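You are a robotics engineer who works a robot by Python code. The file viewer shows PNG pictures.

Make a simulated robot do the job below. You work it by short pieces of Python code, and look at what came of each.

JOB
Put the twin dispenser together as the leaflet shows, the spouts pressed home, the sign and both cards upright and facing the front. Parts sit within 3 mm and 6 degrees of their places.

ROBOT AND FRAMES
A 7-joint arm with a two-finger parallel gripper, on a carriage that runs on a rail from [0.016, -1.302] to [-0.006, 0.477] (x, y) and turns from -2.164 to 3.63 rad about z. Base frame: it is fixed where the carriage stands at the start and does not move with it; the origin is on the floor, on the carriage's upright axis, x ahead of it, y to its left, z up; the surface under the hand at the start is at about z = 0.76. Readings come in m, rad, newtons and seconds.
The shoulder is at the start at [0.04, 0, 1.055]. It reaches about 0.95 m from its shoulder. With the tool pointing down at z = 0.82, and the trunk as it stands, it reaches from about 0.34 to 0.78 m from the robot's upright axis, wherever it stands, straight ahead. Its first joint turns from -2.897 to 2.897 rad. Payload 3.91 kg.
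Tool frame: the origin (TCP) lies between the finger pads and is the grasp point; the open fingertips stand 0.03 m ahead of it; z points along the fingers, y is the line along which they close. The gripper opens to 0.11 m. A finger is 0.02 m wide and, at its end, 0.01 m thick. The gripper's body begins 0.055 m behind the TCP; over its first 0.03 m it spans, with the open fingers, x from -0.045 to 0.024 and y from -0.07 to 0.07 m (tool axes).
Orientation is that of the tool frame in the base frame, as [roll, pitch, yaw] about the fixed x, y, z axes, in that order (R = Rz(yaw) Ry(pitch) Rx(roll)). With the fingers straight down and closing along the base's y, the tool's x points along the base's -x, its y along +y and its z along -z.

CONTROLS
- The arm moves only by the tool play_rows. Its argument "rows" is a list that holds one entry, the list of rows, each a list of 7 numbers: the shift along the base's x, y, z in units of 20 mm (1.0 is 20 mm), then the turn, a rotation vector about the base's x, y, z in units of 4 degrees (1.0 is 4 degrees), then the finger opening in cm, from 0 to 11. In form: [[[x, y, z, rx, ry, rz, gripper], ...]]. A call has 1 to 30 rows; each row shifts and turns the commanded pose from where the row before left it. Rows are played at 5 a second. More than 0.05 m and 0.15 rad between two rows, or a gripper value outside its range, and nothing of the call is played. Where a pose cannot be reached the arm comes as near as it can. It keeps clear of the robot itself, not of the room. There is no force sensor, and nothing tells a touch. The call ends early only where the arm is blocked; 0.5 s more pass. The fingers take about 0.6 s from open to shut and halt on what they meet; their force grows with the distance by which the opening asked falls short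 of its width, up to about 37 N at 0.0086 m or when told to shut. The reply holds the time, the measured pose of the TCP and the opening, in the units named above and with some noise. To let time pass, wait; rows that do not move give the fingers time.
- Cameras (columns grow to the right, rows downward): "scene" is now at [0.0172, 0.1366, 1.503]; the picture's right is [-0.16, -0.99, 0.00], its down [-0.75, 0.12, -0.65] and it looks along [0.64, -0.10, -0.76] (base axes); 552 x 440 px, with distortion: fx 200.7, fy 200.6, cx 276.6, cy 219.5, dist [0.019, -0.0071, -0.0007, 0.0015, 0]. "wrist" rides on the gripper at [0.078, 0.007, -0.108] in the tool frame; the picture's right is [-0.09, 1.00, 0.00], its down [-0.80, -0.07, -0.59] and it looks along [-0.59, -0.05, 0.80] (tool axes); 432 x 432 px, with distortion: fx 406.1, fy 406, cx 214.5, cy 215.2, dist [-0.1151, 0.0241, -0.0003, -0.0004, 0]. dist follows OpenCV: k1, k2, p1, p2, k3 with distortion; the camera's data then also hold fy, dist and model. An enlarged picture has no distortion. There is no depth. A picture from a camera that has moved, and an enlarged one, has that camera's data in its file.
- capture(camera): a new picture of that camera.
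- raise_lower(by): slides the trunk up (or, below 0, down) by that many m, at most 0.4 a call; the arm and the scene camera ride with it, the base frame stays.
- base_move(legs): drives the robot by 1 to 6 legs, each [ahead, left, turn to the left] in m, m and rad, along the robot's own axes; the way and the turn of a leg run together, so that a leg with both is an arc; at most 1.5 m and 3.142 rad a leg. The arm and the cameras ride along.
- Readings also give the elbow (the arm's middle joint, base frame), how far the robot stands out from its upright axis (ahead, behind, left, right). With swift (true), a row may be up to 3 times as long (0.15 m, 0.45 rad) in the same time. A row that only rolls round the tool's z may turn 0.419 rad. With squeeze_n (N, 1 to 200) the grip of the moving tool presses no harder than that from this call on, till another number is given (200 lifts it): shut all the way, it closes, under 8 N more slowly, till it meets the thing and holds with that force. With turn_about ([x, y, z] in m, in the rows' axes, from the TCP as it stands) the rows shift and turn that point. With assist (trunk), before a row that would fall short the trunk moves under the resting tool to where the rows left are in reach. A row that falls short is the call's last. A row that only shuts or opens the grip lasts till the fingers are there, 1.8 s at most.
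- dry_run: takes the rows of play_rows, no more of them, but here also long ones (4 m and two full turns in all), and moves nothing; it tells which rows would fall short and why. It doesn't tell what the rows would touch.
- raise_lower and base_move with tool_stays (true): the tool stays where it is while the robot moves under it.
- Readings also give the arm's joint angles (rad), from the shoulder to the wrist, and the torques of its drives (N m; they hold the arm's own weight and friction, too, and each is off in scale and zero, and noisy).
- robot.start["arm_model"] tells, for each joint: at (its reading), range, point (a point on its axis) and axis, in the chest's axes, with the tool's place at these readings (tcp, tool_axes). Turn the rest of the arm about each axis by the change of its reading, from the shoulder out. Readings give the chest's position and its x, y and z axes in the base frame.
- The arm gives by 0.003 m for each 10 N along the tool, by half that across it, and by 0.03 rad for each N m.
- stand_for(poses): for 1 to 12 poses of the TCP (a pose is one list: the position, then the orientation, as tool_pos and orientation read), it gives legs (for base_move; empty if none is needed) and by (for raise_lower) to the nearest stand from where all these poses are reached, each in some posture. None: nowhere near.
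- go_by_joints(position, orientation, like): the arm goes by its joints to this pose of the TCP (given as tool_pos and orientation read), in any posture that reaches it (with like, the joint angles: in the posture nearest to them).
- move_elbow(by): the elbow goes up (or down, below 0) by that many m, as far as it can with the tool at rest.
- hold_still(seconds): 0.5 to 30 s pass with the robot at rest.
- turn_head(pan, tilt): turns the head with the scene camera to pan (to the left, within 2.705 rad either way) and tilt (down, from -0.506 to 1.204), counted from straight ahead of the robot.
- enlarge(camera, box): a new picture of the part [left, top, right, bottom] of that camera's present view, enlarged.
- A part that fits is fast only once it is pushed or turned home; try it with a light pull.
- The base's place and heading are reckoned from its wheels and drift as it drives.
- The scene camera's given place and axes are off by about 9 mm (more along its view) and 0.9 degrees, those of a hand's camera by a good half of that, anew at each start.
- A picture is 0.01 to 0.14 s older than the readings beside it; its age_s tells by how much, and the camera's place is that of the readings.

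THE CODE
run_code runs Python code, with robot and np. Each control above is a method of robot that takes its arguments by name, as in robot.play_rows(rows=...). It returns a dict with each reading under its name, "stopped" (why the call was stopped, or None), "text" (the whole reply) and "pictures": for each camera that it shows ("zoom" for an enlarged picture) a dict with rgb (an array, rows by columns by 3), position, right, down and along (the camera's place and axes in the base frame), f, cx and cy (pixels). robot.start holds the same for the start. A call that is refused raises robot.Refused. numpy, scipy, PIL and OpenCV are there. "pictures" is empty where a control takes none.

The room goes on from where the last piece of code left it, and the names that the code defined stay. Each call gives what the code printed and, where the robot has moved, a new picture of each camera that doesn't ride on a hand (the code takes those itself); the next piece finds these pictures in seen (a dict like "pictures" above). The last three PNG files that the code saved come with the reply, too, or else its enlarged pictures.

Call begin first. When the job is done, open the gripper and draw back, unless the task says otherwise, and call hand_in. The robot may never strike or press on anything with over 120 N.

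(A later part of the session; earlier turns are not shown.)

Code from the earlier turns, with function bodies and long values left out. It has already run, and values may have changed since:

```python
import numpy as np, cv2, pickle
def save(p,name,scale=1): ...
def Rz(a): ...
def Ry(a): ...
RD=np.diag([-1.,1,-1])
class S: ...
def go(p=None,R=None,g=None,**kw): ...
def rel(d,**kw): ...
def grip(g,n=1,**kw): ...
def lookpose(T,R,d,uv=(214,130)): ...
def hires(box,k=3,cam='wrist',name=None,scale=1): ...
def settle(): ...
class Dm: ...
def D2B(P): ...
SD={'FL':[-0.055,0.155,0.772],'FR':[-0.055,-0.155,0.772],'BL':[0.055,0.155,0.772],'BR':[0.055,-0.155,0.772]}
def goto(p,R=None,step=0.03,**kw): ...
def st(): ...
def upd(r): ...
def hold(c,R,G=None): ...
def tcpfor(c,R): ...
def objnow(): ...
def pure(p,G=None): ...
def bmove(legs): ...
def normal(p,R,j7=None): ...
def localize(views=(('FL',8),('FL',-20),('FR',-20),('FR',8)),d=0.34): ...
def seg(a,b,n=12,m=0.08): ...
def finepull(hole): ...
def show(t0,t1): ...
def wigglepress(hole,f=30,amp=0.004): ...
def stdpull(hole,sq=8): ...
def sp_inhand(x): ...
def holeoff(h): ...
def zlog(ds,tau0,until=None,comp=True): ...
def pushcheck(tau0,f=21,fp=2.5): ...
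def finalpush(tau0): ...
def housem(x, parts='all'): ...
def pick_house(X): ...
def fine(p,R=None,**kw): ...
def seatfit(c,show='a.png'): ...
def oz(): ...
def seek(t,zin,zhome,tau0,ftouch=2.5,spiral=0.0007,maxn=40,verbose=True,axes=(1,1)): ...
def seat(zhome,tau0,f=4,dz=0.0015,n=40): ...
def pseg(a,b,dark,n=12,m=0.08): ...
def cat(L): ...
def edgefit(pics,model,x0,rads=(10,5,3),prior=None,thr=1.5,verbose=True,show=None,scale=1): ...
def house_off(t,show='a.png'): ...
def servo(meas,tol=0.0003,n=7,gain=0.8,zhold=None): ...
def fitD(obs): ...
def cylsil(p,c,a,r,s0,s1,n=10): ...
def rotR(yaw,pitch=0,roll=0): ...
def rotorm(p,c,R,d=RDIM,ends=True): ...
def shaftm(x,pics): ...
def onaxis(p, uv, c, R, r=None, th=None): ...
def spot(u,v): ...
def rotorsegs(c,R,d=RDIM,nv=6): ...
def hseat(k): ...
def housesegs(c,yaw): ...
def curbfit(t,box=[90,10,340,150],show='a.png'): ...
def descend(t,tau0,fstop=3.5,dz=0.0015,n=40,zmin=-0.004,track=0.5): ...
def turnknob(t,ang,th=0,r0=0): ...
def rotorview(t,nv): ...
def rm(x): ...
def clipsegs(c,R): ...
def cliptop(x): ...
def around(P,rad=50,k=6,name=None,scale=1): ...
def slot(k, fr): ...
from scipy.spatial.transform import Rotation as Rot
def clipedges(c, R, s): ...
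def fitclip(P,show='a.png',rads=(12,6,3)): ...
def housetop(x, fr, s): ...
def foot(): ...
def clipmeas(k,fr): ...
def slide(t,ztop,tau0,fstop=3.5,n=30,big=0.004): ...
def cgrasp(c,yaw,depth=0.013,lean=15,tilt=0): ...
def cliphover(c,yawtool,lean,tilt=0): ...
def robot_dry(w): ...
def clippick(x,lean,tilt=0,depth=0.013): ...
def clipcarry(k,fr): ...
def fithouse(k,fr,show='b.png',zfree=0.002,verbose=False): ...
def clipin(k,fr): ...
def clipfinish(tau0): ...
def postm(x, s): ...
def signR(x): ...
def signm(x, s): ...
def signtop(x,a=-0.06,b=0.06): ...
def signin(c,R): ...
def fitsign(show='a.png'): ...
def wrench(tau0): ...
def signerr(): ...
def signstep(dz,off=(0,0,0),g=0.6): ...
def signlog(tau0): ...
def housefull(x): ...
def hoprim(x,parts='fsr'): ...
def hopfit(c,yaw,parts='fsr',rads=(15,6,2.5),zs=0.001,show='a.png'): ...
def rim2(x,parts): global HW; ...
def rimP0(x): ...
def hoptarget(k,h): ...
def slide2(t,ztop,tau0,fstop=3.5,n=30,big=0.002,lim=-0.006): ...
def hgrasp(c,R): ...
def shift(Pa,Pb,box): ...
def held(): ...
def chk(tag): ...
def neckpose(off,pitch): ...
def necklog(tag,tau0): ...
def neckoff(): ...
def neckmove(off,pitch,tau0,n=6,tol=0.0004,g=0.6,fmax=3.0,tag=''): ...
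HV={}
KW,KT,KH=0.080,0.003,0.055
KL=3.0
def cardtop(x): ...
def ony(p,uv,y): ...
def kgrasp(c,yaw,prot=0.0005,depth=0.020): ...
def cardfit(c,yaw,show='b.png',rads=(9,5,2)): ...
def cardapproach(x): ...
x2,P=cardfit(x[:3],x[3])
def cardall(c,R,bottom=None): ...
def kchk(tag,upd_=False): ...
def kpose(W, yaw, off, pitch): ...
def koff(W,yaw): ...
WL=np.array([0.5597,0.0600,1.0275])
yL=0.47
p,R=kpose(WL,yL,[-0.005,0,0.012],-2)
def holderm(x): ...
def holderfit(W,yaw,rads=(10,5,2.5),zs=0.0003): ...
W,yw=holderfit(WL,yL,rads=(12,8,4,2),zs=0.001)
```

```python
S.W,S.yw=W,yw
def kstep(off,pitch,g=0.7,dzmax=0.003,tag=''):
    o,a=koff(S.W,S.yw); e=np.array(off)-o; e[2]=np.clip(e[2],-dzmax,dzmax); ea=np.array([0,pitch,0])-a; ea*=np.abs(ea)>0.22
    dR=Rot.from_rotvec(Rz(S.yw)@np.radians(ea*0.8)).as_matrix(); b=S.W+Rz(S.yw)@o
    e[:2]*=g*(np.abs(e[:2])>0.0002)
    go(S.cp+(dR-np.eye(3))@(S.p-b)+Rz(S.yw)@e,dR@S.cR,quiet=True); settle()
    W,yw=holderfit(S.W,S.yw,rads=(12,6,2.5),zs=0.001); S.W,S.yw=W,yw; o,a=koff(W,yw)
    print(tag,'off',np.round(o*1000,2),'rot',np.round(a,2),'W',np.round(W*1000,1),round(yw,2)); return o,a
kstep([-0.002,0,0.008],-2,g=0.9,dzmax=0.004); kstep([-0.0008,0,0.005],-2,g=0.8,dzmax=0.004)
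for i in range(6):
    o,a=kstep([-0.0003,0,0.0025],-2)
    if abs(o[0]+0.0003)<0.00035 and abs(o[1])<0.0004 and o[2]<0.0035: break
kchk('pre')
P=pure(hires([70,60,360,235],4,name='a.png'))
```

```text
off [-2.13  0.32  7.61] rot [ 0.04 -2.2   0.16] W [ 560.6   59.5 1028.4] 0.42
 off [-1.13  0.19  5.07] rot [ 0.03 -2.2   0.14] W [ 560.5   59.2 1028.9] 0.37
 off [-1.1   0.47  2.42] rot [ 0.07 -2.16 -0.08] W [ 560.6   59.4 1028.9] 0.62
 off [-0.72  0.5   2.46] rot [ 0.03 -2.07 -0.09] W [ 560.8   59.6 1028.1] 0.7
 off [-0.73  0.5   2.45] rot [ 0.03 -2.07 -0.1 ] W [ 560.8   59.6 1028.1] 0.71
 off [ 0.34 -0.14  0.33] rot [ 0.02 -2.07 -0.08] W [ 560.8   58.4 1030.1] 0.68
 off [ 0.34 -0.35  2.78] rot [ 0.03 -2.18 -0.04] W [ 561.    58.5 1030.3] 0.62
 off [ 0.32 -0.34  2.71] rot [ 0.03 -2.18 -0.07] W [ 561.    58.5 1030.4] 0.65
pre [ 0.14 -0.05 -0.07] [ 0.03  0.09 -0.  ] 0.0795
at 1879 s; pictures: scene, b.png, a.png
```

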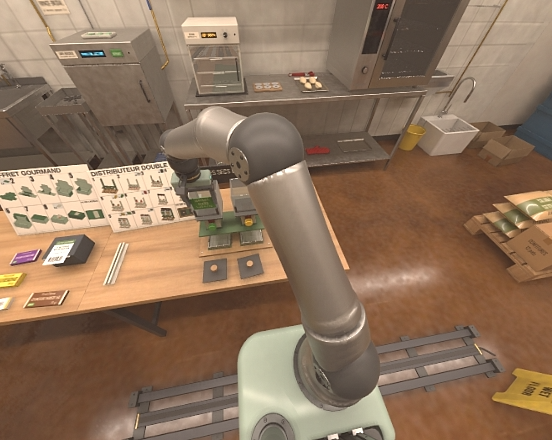

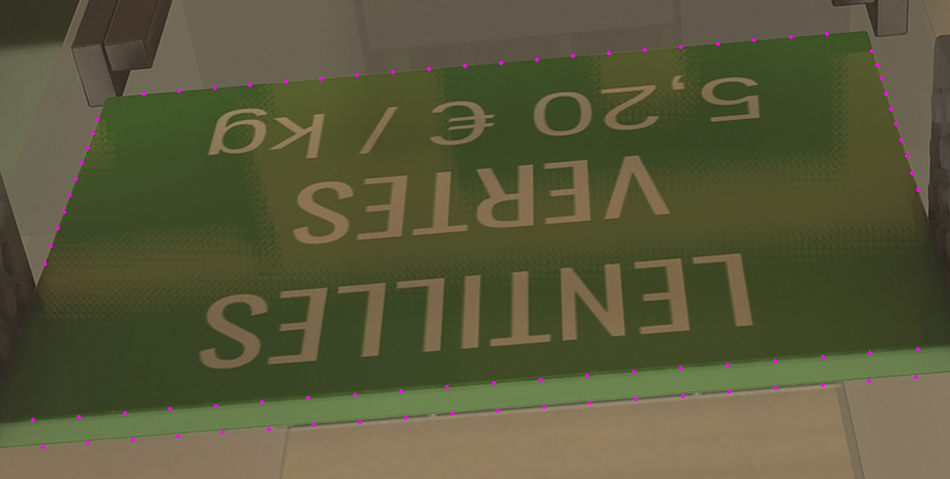

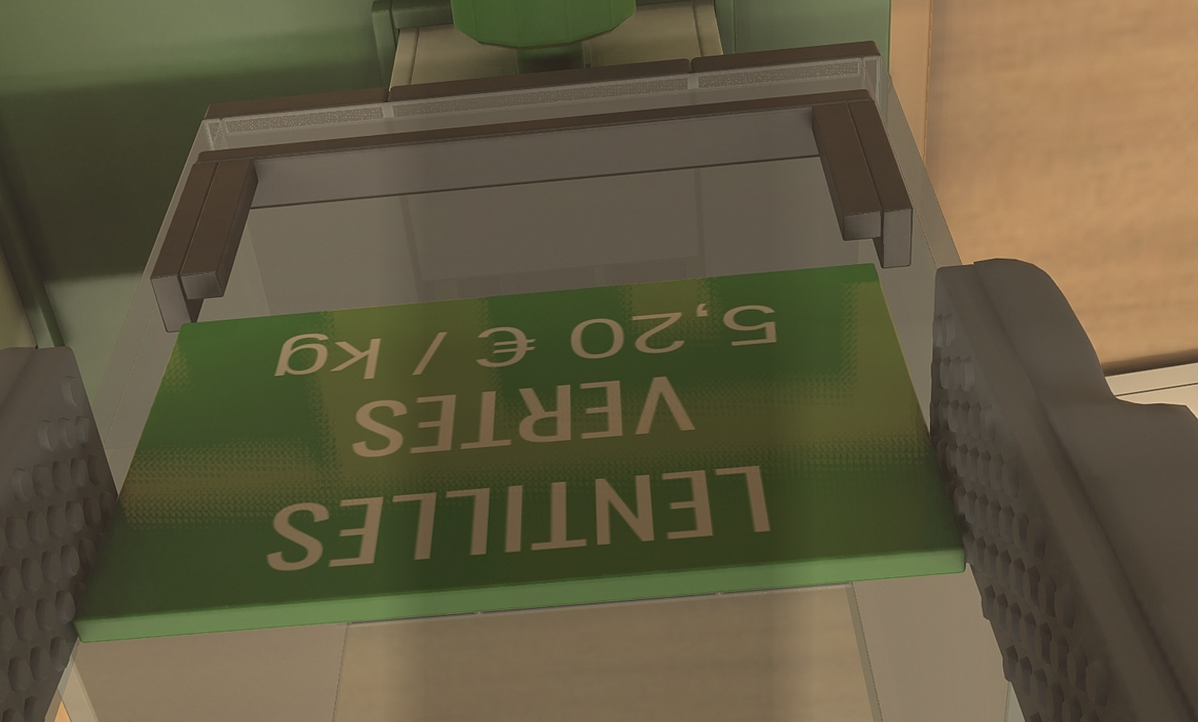

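```python
for z in(0.002,0.0008,-0.0005,-0.002,-0.004,-0.006):
    o,a=kstep([-0.0002,0,z],-2,dzmax=0.0015)
    if S.W[2]<1.0272 or S.W[0]<0.5590: print('holder pushed'); break
kchk('in')
P=pure(hires([70,60,360,235],4,name='a.png'))
```

```text
off [-0.41 -0.21  1.74] rot [ 0.04 -2.18  0.03] W [ 560.3   58.9 1030.6] 0.6
 off [-1.49 -0.57  3.65] rot [ 0.04 -2.18 -0.04] W [ 561.3   59.3 1028.7] 0.67
 off [-0.71 -0.02  2.  ] rot [ 0.03 -2.06 -0.07] W [ 561.    59.2 1027.9] 0.7
 off [ 0.25  0.23 -0.71] rot [ 0.05 -2.16 -0.01] W [ 560.7   58.3 1030. ] 0.57
 off [ 0.28  0.23 -2.78] rot [ 0.02 -2.2  -0.03] W [ 560.3   59.1 1030.5] 0.67
 off [-0.87 -0.42 -2.77] rot [ 0.03 -2.18 -0.31] W [ 561.2   58.8 1028.7] 0.89
in [ 0.07 -0.02 -0.08] [-0.02  0.03  0.02] 0.0795
at 1885 s; pictures: scene, b.png, a.png
```

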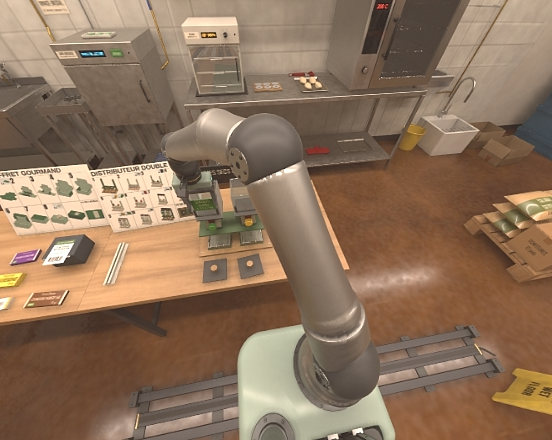

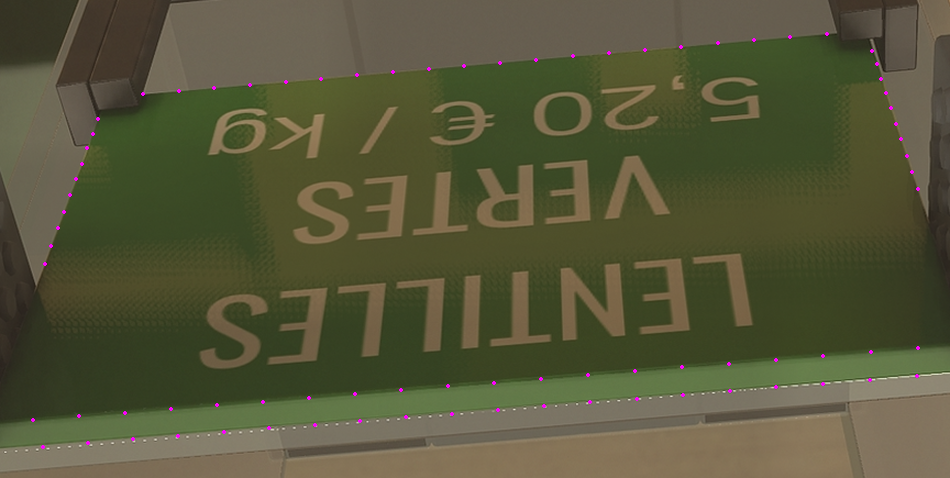

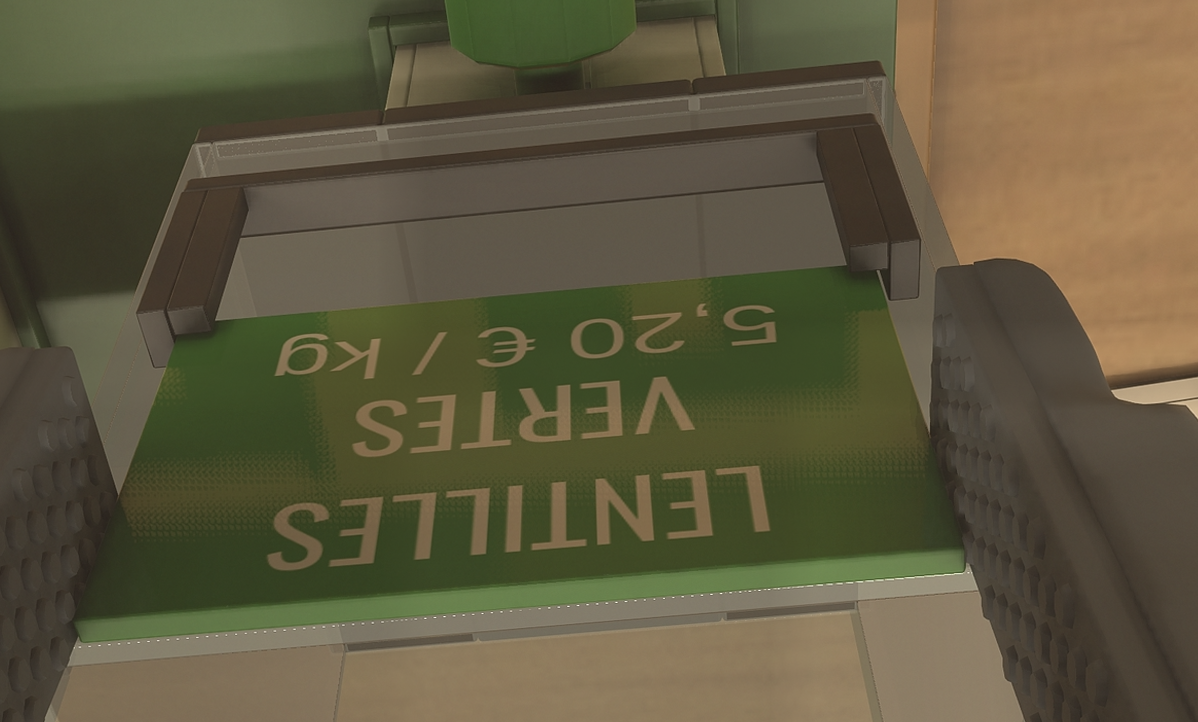

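```python
for i in range(14):
    o,a=kstep([-0.0002,0,-0.028],-1.6,dzmax=0.003,g=0.5)
    if S.W[2]<1.0268 or S.W[0]<0.5585 or S.W[0]>0.563: print('holder pushed'); break
    if o[2]<-0.0265: break
kchk('in')
P=pure(hires([70,60,360,235],4,name='a.png'))
```

```text
off [-0.98 -0.36 -5.52] rot [ 0.11 -1.64 -0.06] W [ 561.7   58.7 1028.6] 0.63
 off [-0.85 -0.42 -8.62] rot [ 0.22 -1.69 -0.06] W [ 562.1   59.5 1029.2] 0.65
 off [ -0.67   0.4  -11.93] rot [ 0.11 -1.64 -0.08] W [ 562.7   59.  1028.9] 0.74
 off [ -0.66   0.09 -15.66] rot [ 0.17 -1.6  -0.04] W [ 562.5   59.7 1029.4] 0.74
 off [ -0.74   0.13 -18.4 ] rot [ 0.1  -1.65 -0.11] W [ 562.7   58.6 1029.4] 0.73
 off [ -0.83   0.17 -21.38] rot [ 0.17 -1.61 -0.16] W [ 562.6   58.9 1029.1] 0.72
 off [ -0.84   0.04 -23.95] rot [ 0.11 -1.66 -0.09] W [ 563.3   59.4 1028.7] 0.73
holder pushed
in [ 0.96  0.91 -1.37] [0.29 0.78 0.26] 0.0795
at 1893 s; pictures: scene, b.png, a.png
```

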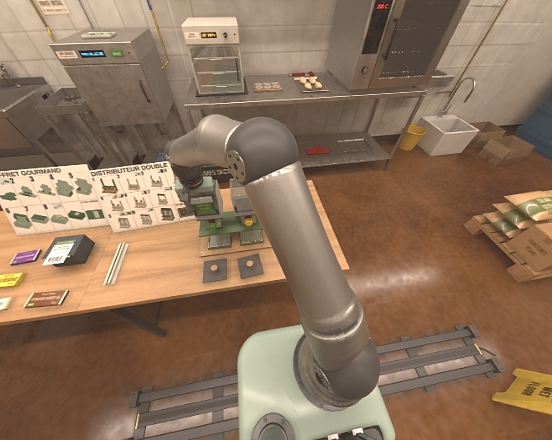

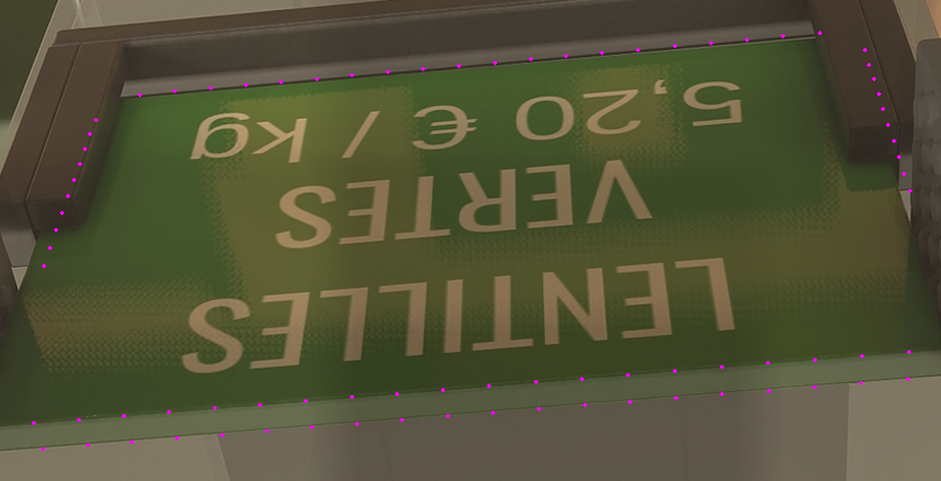

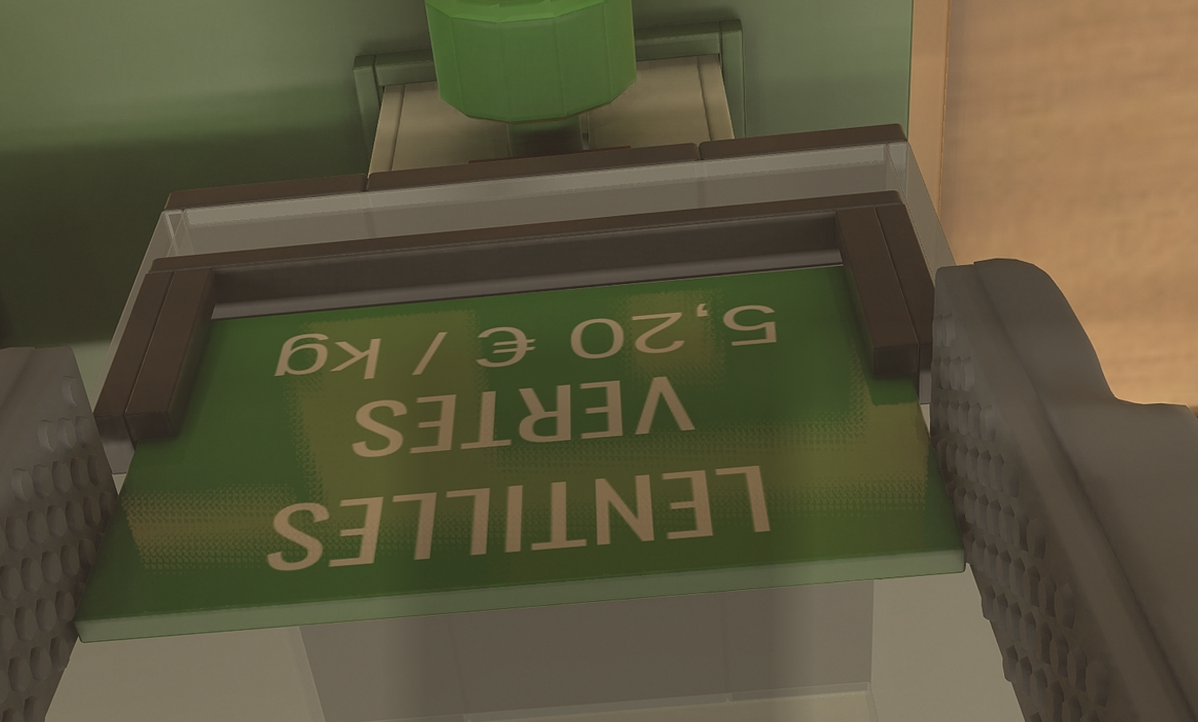

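```python
for i in range(2):
    rel([-0.0012,0,-0.001],quiet=True); settle(); S.W,S.yw=holderfit(S.W,S.yw,rads=(12,6,2.5),zs=0.001); print(np.round(S.W*1000,1),S.yw,koff(S.W,S.yw))
grip(0.090); settle(); rel([-0.01,0,0.004],quiet=True); rel([-0.02,0,0.02],quiet=True); settle()
S.W,S.yw=holderfit(WL+[0.0007,-0.0007,0.001],S.yw,rads=(12,6,2.5),zs=0.001); print(np.round(S.W*1000,1),S.yw)
P=pure(hires([50,60,380,260],4,name='b.png'))
```

```text
[ 562.9   59.1 1028.9] 0.32712068497884916 (array([-0.0012,  0.    , -0.0239]), array([ 0.1649, -1.7414,  0.2597]))
[ 561.8   59.2 1028.6] 0.6714659510906927 (array([-0.0012, -0.    , -0.0243]), array([-0.0008, -1.8703, -0.1179]))
grip 0.0906
[ 561.6   58.4 1026.7] 2.9869990831930076
at 1898 s; pictures: scene, a.png, b.png
```

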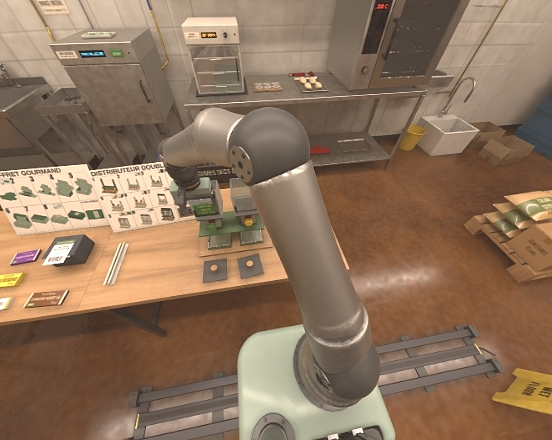

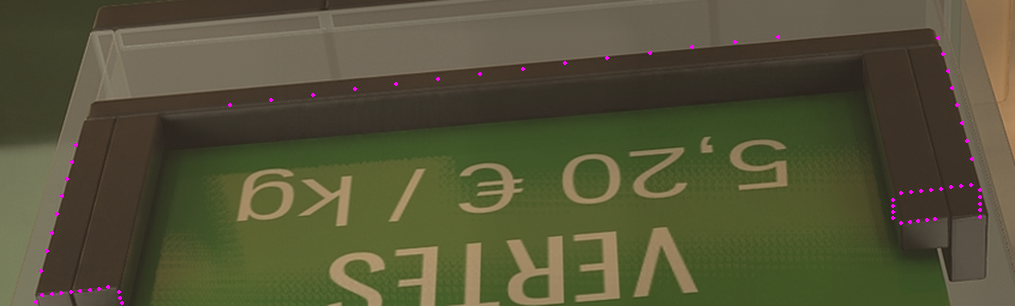

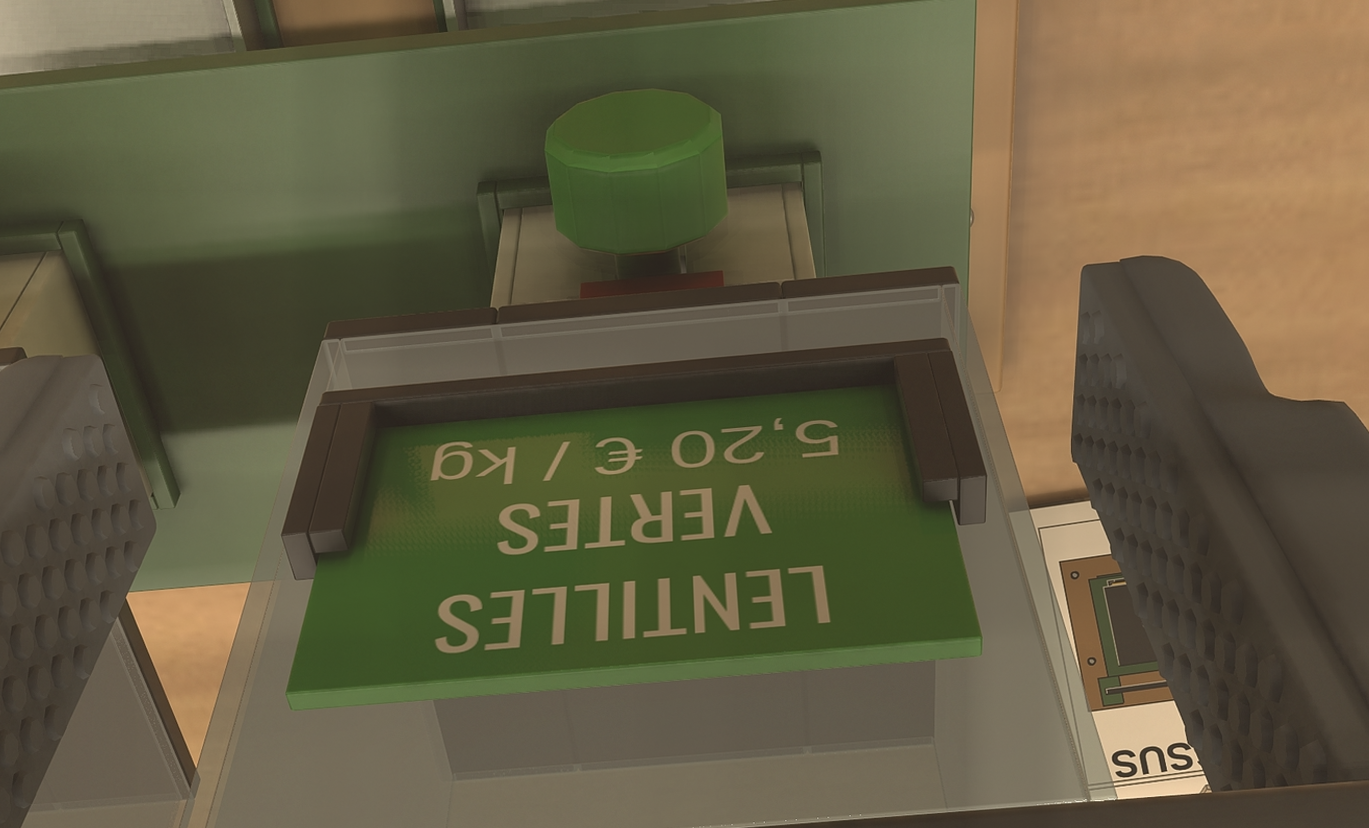

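```python
go([0.48,0.05,1.11],RD,quiet=True); go([0.47,-0.27,1.10],quiet=True); normal(np.array([0.46,-0.285,0.98]),RD); grip(0.088)
cy_=np.array([0.4690,-0.2853,0.819]); pg,Rg=kgrasp(cy_,0.8); goto(pg+[0,0,0.035],Rg)
x,P=cardfit(cy_,0.8,show='c.png'); print(x)
def kgrasp(c,yaw,prot=0.0002,depth=0.020):
    R=Rz(yaw)@Ry(-KL)@RD; corner=np.array(c)+Rz(yaw)@[KT/2+prot,0,-depth]
    return corner-R@[-0.0093,0,0.030],R
assert np.abs(x[:3]-cy_).max()<0.0016
x=cardapproach(x)
grip(0.083); grip(0.0,squeeze_n=10); settle(); settle(); print(S.w)
x2,P=cardfit(x[:3],x[3]); hold(x2[:3],Rz(x2[3]))
S.kb=False; kchk('start')
rel([0,0,0.004],quiet=True); rel([0,0,0.005],quiet=True); upd(robot.hold_still(seconds=2)); kchk('9mm')
P=pure(hires([0,0,432,262],3,name='a.png'))
```

```text
byj [0.4 0.9 0.9] [ 0.08 -0.11  0.29]
q [ 0.082  0.415  0.003  2.143  0.     0.581 -0.075] tau [  0.15 -16.05   0.47  -5.07  -0.08   0.05   0.14] elbow [0.2293, -0.2701, 1.465] chest [0.0025, -0.2566, 1.133]
grip 0.0901
fine err [-0.94 -0.74 -0.07] [-0.14  0.11 -0.07] cmd off [-1.3 -0.9 -0.5] w 0.0876
[ 0.4686 -0.285   0.8187  0.6698]
[ 0.34  0.24 -0.29] [ 0.1   0.   -0.09]
[ 2.07 -0.19 -2.73] [ 0.14 -0.   -0.07]
[-1.47  0.05  0.3 ] [ 0.1   0.   -0.01]
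[-1.49  0.06  0.3 ] [ 0.1   0.   -0.01]
[ 0.7   0.76 -0.72] [ 0.1  0.  -0.1]
[ 0.5 -0.2 -0.7] [ 0.09 -0.1  -0.11]
[-0.43 -0.05 -0.69] [ 0.1   0.   -0.11]
[ 0.55 -0.22 -0.72] [ 0.09  0.   -0.1 ]
grip 0.0844
grip 0.0793
0.0793
in hand [-8.5 -0.5 11. ]
start [ 0.21  0.08 -0.29] [0.13 0.87 0.11] 0.0793
9mm [ 0.31  0.09 -0.44] [0.09 0.95 0.08] 0.0793
at 1922 s; pictures: scene, c.png, b.png, a.png
```

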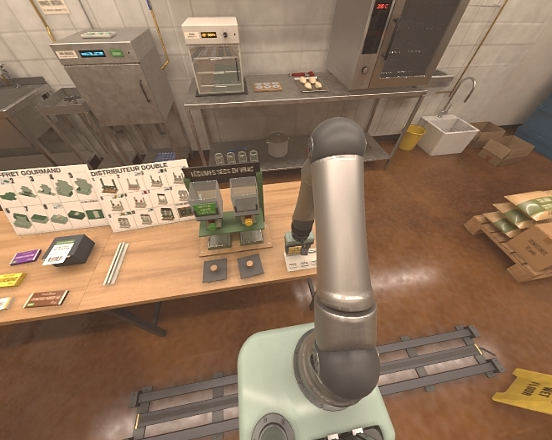

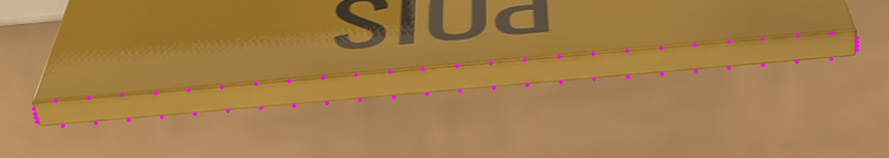

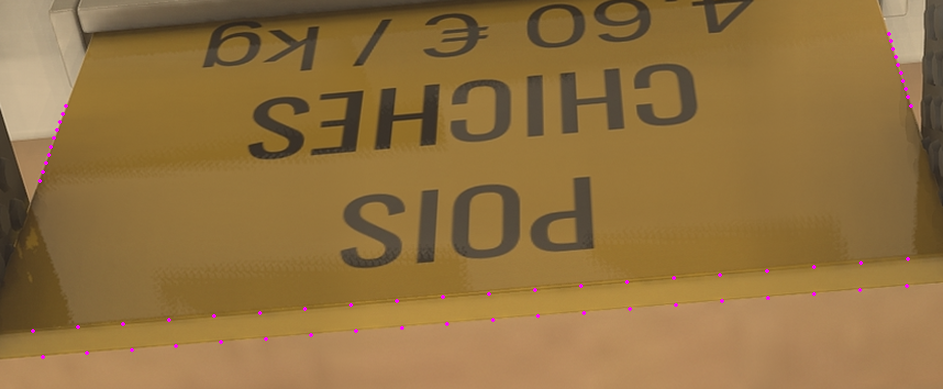

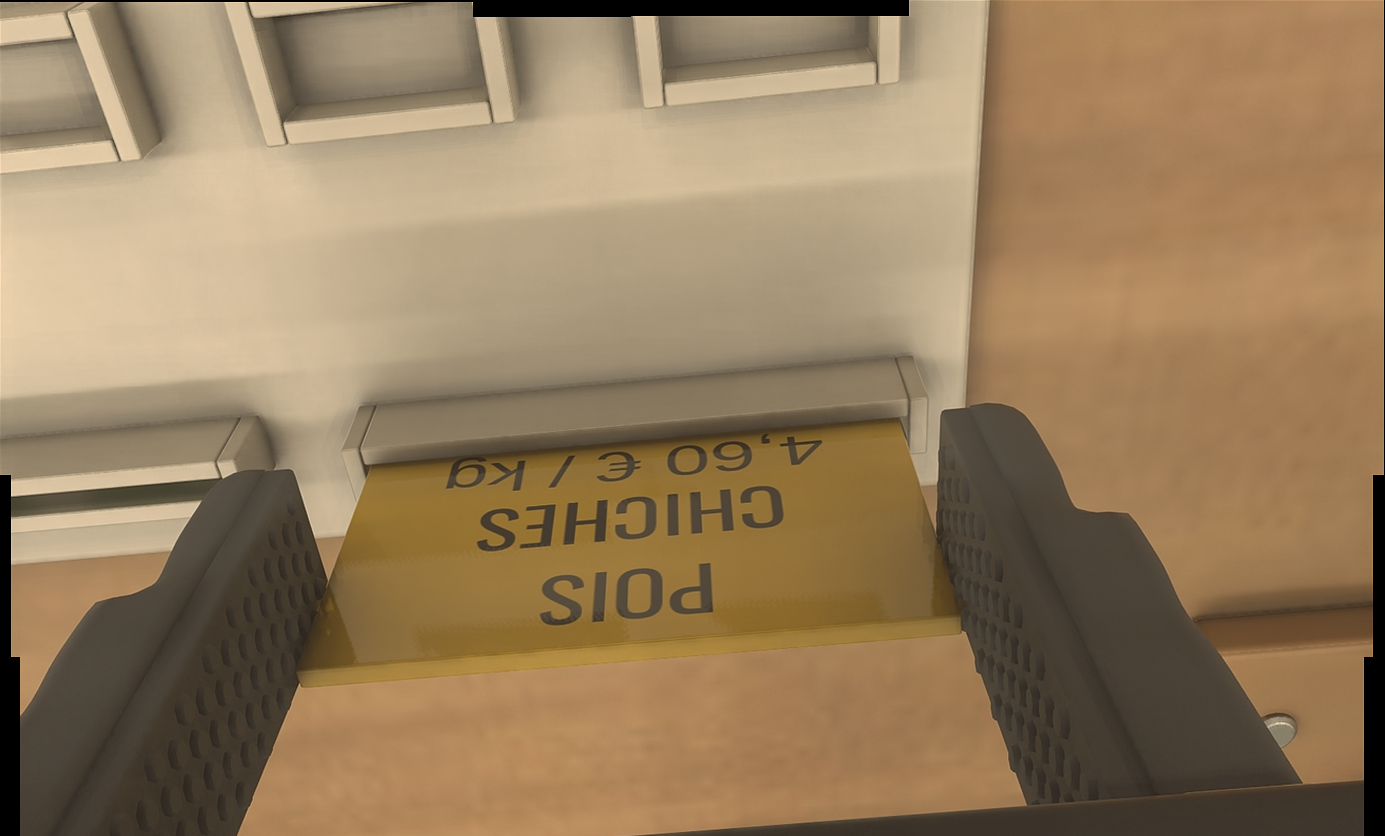

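```python
rel([0,0,0.006],quiet=True); rel([0,0,0.012],quiet=True); settle(); S.kb=True; kchk('full',True)
xr=edgefit([HV['R',0]],lambda x:[holderm(x)],np.r_[0.5622,-0.0906,1.0285,1.2],rads=(20,12,6,3),prior=[0.002,0.002,0.001,1],show='c.png'); WR,yR=xr[:3],xr[3]
go([0.46,-0.28,0.95],quiet=True,step=0.02); go([0.46,-0.25,1.11],quiet=True,step=0.02); kchk('up')
p,R=kpose(WR,yR,[-0.04,0,0.012],-2.5); go([0.47,-0.12,1.11],R,quiet=True,step=0.02); go(p,R,quiet=True,step=0.02)
p,R=kpose(WR,yR,[-0.005,0,0.012],-2.5); go(p,R,quiet=True,step=0.01); settle(); kchk('there'); st()
S.W,S.yw=holderfit(WR,yR,rads=(14,8,4,2),zs=0.001); print(S.W,S.yw,koff(S.W,S.yw))
```

```text
full [-0.14  0.17  0.22] [-0.02 -0.2  -0.01] 0.0793
in hand [-8.3 -0.3 10.8]
fit [ 0.5632 -0.0901  1.0274  1.0403] n 73 med mm 0.056 inl 1.0
up [-0.19 -0.03  0.27] [ 0.08 -0.02  0.06] 0.0793
there [-0.2   0.01  0.3 ] [0.01 0.01 0.01] 0.0793
q [-0.229  0.405  0.119  1.724 -0.098  0.929  0.382] tau [  0.26 -18.3    1.04  -7.47  -0.06  -0.07   0.09] elbow [0.2245, -0.2077, 1.4686] chest [0.0027, -0.2565, 1.133]
[ 0.5638 -0.0908  1.029 ] 0.8915221968495606 (array([-0.0061,  0.001 ,  0.012 ]), array([-0.0075, -2.5749,  0.0046]))
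at 1932 s; pictures: scene, c.png, b.png, a.png
```

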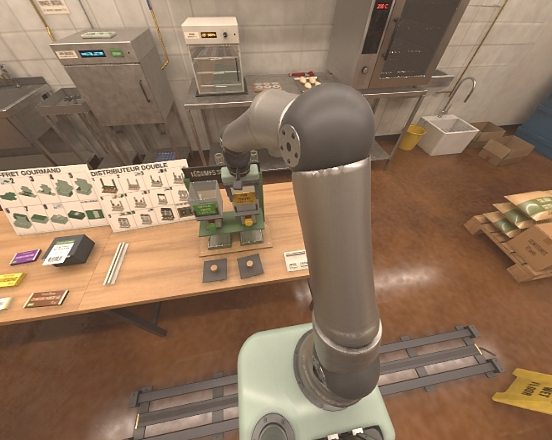

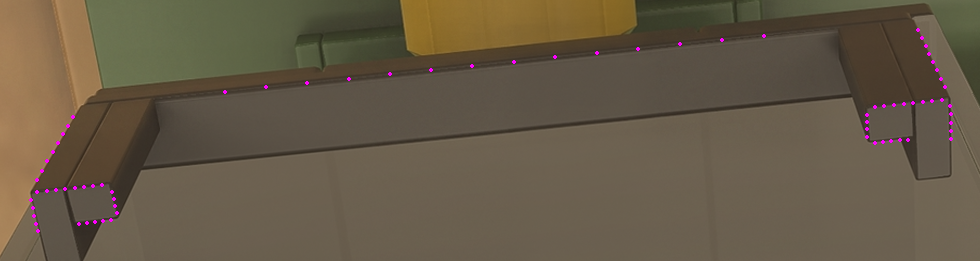

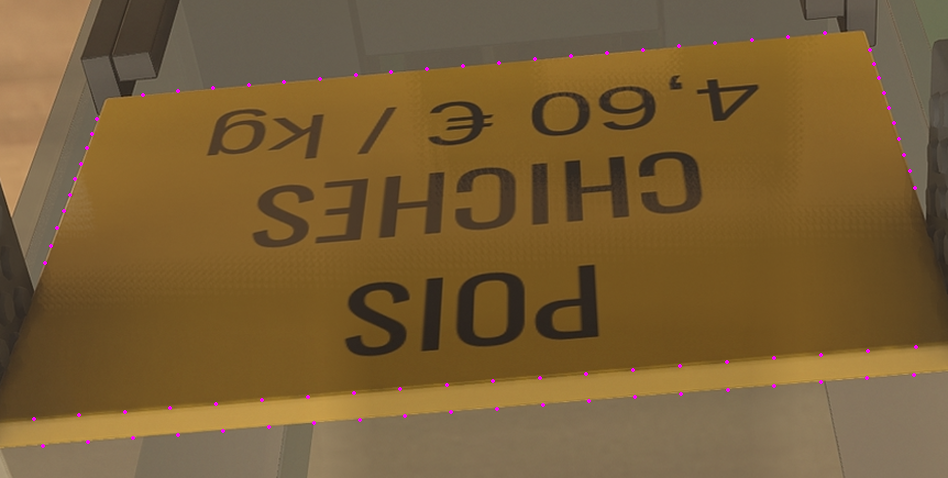

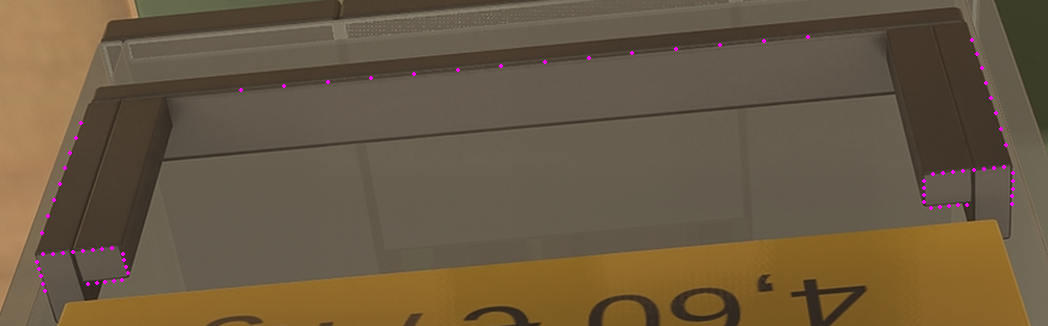

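```python
W0=S.W.copy()
def kgo(off,pitch,**k):   # x measured from the holder's resting place
    return kstep([off[0]+min(0,W0[0]-S.W[0]+0.0003),off[1],off[2]],pitch,**k)
kgo([-0.002,0,0.008],-2.5,g=0.9,dzmax=0.004); kgo([-0.0008,0,0.005],-2.5,g=0.8,dzmax=0.004)
for i in range(8):
    o,a=kgo([-0.0003,0,0.0022],-2.5,g=0.6)
    if -0.0007<o[0] and abs(o[1])<0.0005 and o[2]<0.0035: break
for z in(0.0005,-0.001,-0.003,-0.005):
    o,a=kgo([-0.0002,0,z],-2.5,dzmax=0.0015,g=0.6)
    if S.W[2]<W0[2]-0.0018 or S.W[0]<W0[0]-0.0015: print('holder pushed'); break
P=pure(hires([70,60,360,235],4,name='a.png'))
```

```text
off [-2.42  0.43  7.95] rot [-0.03 -2.48 -0.  ] W [ 563.1  -89.5 1028.2] 1.04
 off [-1.18 -0.71  5.39] rot [-0.02 -2.57 -0.01] W [ 563.7  -90.6 1029. ] 0.97
 off [-0.47 -0.71  2.45] rot [-0.03 -2.37 -0.05] W [ 563.1  -90.4 1028.2] 1.02
 off [-0.51  0.35  2.54] rot [-0.07 -2.49 -0.08] W [ 563.8  -90.7 1028.8] 1.09
 off [-0.42  0.24 -0.15] rot [-0.04 -2.48 -0.08] W [ 564.2  -90.3 1029.6] 1.1
 off [-0.4   0.23 -0.14] rot [-0.04 -2.48 -0.08] W [ 564.2  -90.3 1029.6] 1.11
 off [-0.46  0.25 -2.34] rot [ 0.01 -2.47 -0.04] W [ 564.2  -90.1 1029. ] 0.99
 off [-0.47  0.24 -3.19] rot [-0.03 -2.48 -0.06] W [ 563.9  -90.1 1029.2] 1.02
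at 1939 s; pictures: scene, a.png
```

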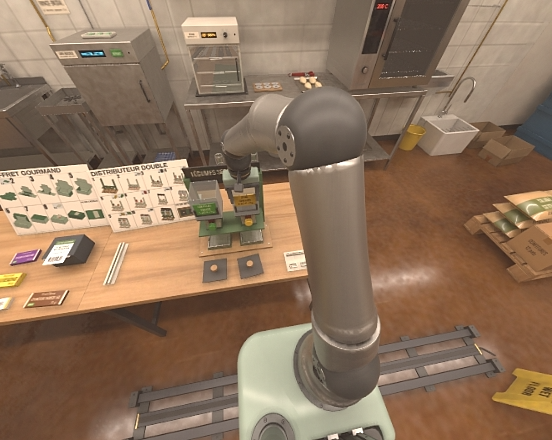

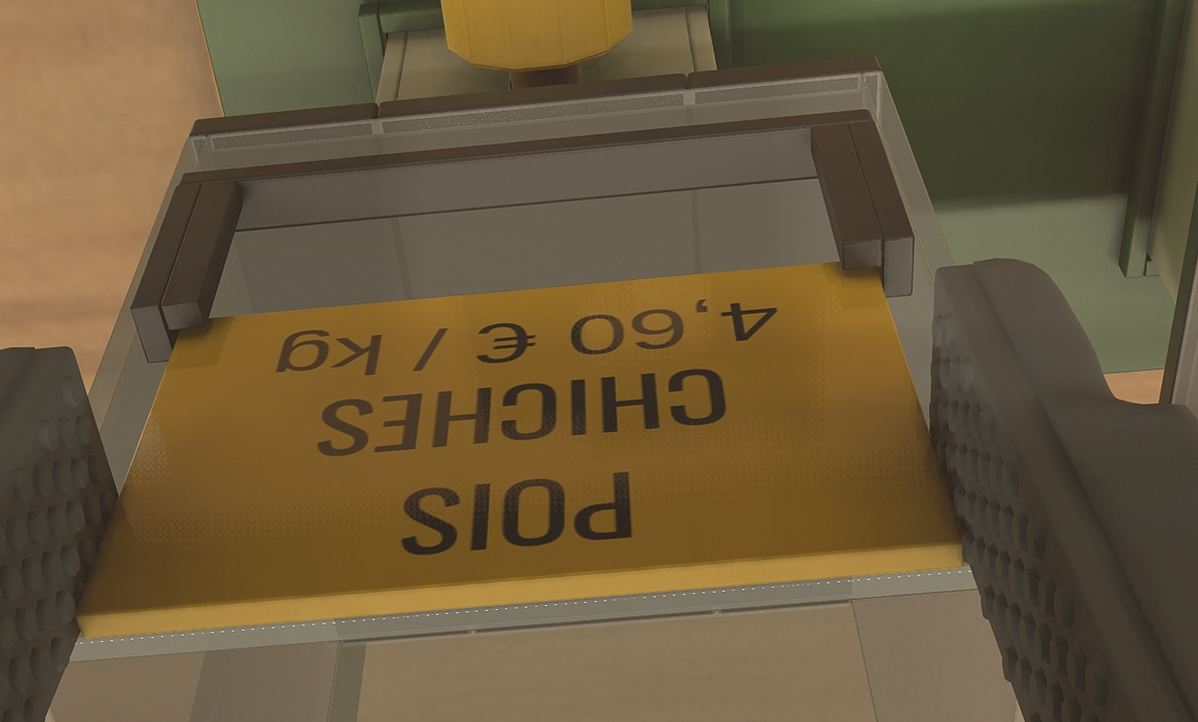

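```python
for i in range(14):
    o,a=kgo([-0.0006,0,-0.026],-2.2,dzmax=0.003,g=0.5)
    if S.W[2]<W0[2]-0.002 or abs(S.W[0]-W0[0])>0.002: print('holder pushed'); break
    if o[2]<-0.0235: break
assert o[2]<-0.015
grip(0.090); settle(); rel([-0.01,0,0.004],quiet=True); rel([-0.02,0,0.025],quiet=True); settle()
P=pure(hires([50,60,380,260],4,name='b.png'))
```

```text
off [-0.42  0.09 -6.81] rot [-0.06 -2.49 -0.09] W [ 564.7  -90.8 1029.6] 1.04
 off [-0.55  0.12 -9.52] rot [ 0.08 -1.91 -0.05] W [ 564.1  -90.  1028.7] 0.99
 off [ -0.49   0.11 -12.99] rot [-0.01 -2.27 -0.04] W [ 563.3  -89.9 1028.4] 1.03
 off [ -0.51   0.13 -15.45] rot [-0.06 -2.39 -0.03] W [ 563.8  -90.9 1028.8] 0.91
 off [ -0.49   1.25 -18.63] rot [ 0.02 -2.47 -0.01] W [ 563.8  -90.8 1029.2] 1.03
 off [ -0.69  -0.39 -21.17] rot [ 0.1  -1.9  -0.22] W [ 563.7  -91.1 1028.9] 1.23
 off [ -1.55   0.29 -22.57] rot [ 0.01 -2.47 -0.03] W [ 564.8  -90.6 1027.4] 1.24
 off [ -1.42  -0.6  -26.15] rot [ 0.03 -1.93 -0.03] W [ 564.5  -91.1 1027.2] 1.12
grip 0.0905
at 1951 s; pictures: scene, a.png, b.png
```

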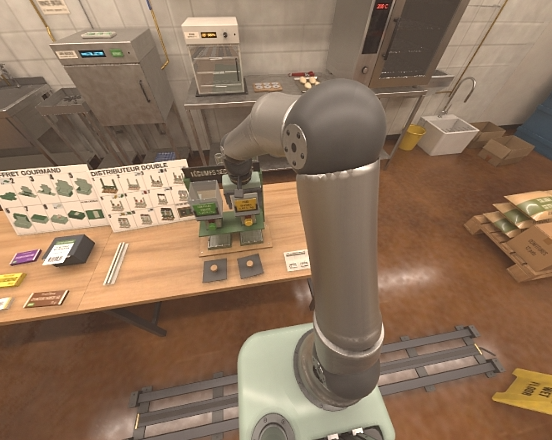

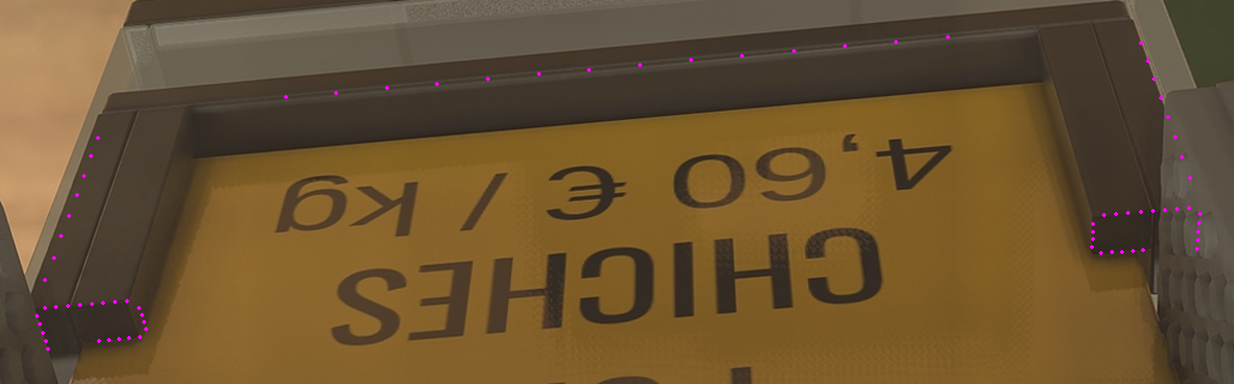

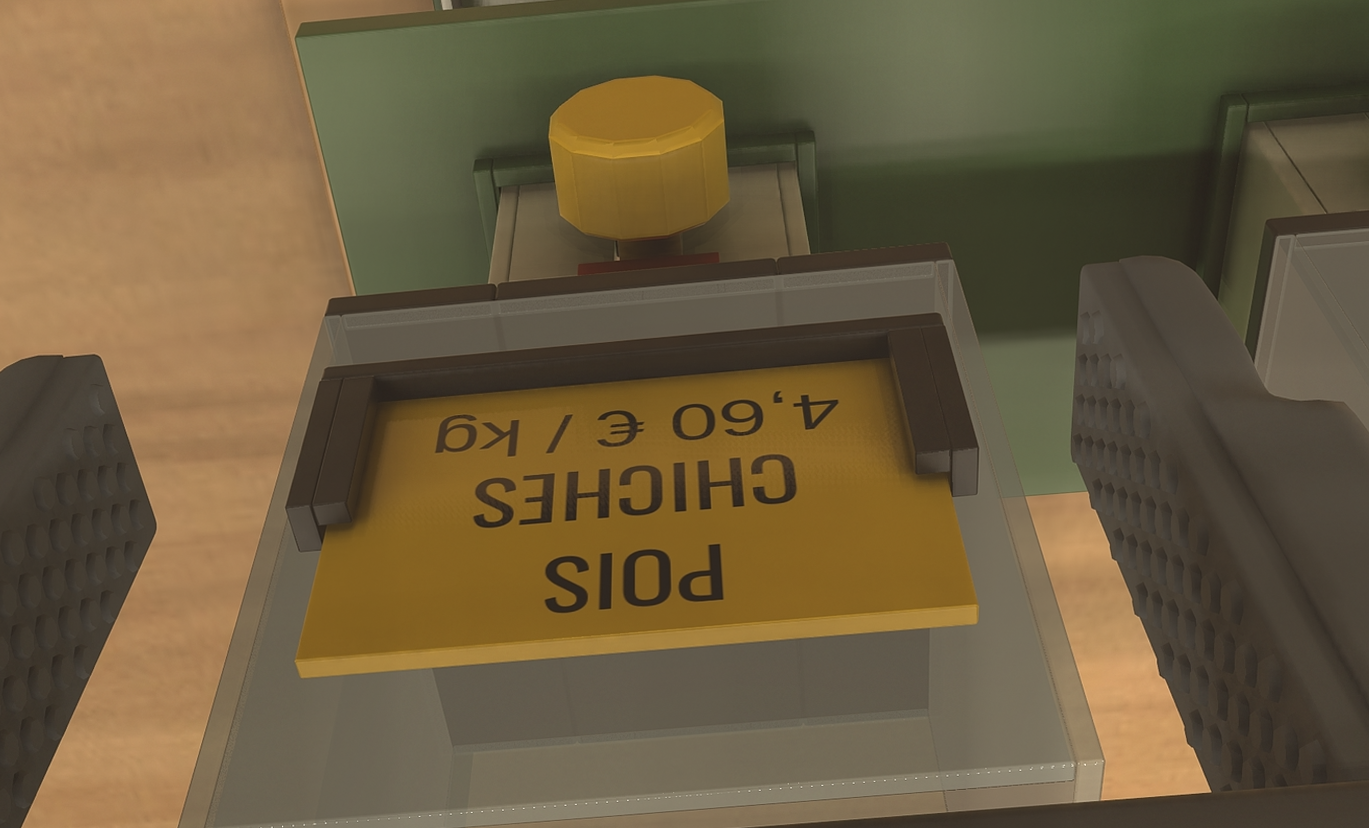

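```python
go([0.46,-0.1,1.17],RD,quiet=True); normal(np.array([0.45,-0.25,1.17]),RD); grip(0.10,squeeze_n=200)
bmove([[0,0.245,0]])
for T,tilt in (('FR',5),('FR',-15),('FL',-15),('FL',5)):
    R=Ry(tilt)@RD; print(lookpose(D2B(SD[T]),R,0.46,(214,110)))
obs=localize(views=(('FR',5),('FR',-15),('FL',-15),('FL',5)),d=0.46); print(Dm.o,Dm.yaw)
go([0.45,0,1.10],RD,quiet=True)
LV={}
for k,T in(('L',[0.442,0.077,0.78]),('R',[0.439,-0.075,0.78])):
    for j,(R,dist) in enumerate(((RD,0.27),(Rz(40 if k=='R' else -40)@Ry(-20)@RD,0.30))):
        p0=lookpose(T,R,dist,(214,115)); print(p0,robot_dry([(p0,R)]))
        if j==0: go(np.r_[p0[:2],1.0],R,quiet=True); go(p0,R,quiet=True); settle(); LV[k,j]=pure(hires([90,0,340,240],4))
save(LV['L',0],'a.png'); save(LV['R',0],'b.png'); st()
```

```text
byj [0.2 0.2 0.8] [0.08 0.01 0.16]
q [-0.003  0.086  0.     1.965  0.002  1.091  0.009] tau [ -0.02 -12.43   0.7   -7.52  -0.11   0.15   0.11] elbow [0.1133, -0.2552, 1.5087] chest [0.0028, -0.2564, 1.133]
grip 0.1006
None [0.0025, -0.0106, 0.013] [0.0005, -0.0088, 1.1325] [0.0007, -0.0103, 1.1321] [ 0.0003 -0.0102] [ 0.447  -0.0026  1.1709]
[ 0.4782 -0.1623  1.0968]
[ 0.3708 -0.1623  1.0549]
[0.3666 0.1477 1.0549]
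[0.4739 0.1477 1.0968]
FR [ 0.6 -1.1] 7.2 True; BR [ 1.3 -1.4] 6.5 True; 
FR [-0.6 -2.1] 5.9 True; BR [-0.9 -2.1] 4.0 False; 
FL [ 0.7 -0.4] 6.8 True; BL [ 1.3 -0.2] 6.1 True; 
FL [-0.3 -1.2] 7.2 True; BL [ 0.3 -1.5] 6.4 True; 
D [ 0.5965 -0.0157 -0.0005  0.8194] was [ 0.5961 -0.0145 -0.0005] 0.7904183538281769 rms 0.5874419299881651
q [-0.019  0.361  0.368  1.848 -0.112  1.035  0.449] tau [  0.41 -16.23   1.98  -6.83   0.01   0.09   0.12] elbow [0.2088, 0.0103, 1.4771] chest [0.0006, -0.0086, 1.1321]
[ 0.5965 -0.0157 -0.0005] 0.8193705255849535
every row is in reach
[0.4167 0.0787 0.921 ] every row is in reach
every row is in reach
[0.3731 0.1384 0.9259] every row is in reach
every row is in reach
[ 0.4137 -0.0733  0.921 ] every row is in reach
every row is in reach
[ 0.3665 -0.1322  0.9259] every row is in reach
q [ 0.375  0.51   0.218  2.276 -0.281  0.382  0.093] tau [  0.29 -16.09   1.53  -3.97   0.01   0.08   0.11] elbow [0.2456, -0.077, 1.446] chest [0.0007, -0.0086, 1.1318]
at 1973 s; pictures: scene, a.png, b.png
```

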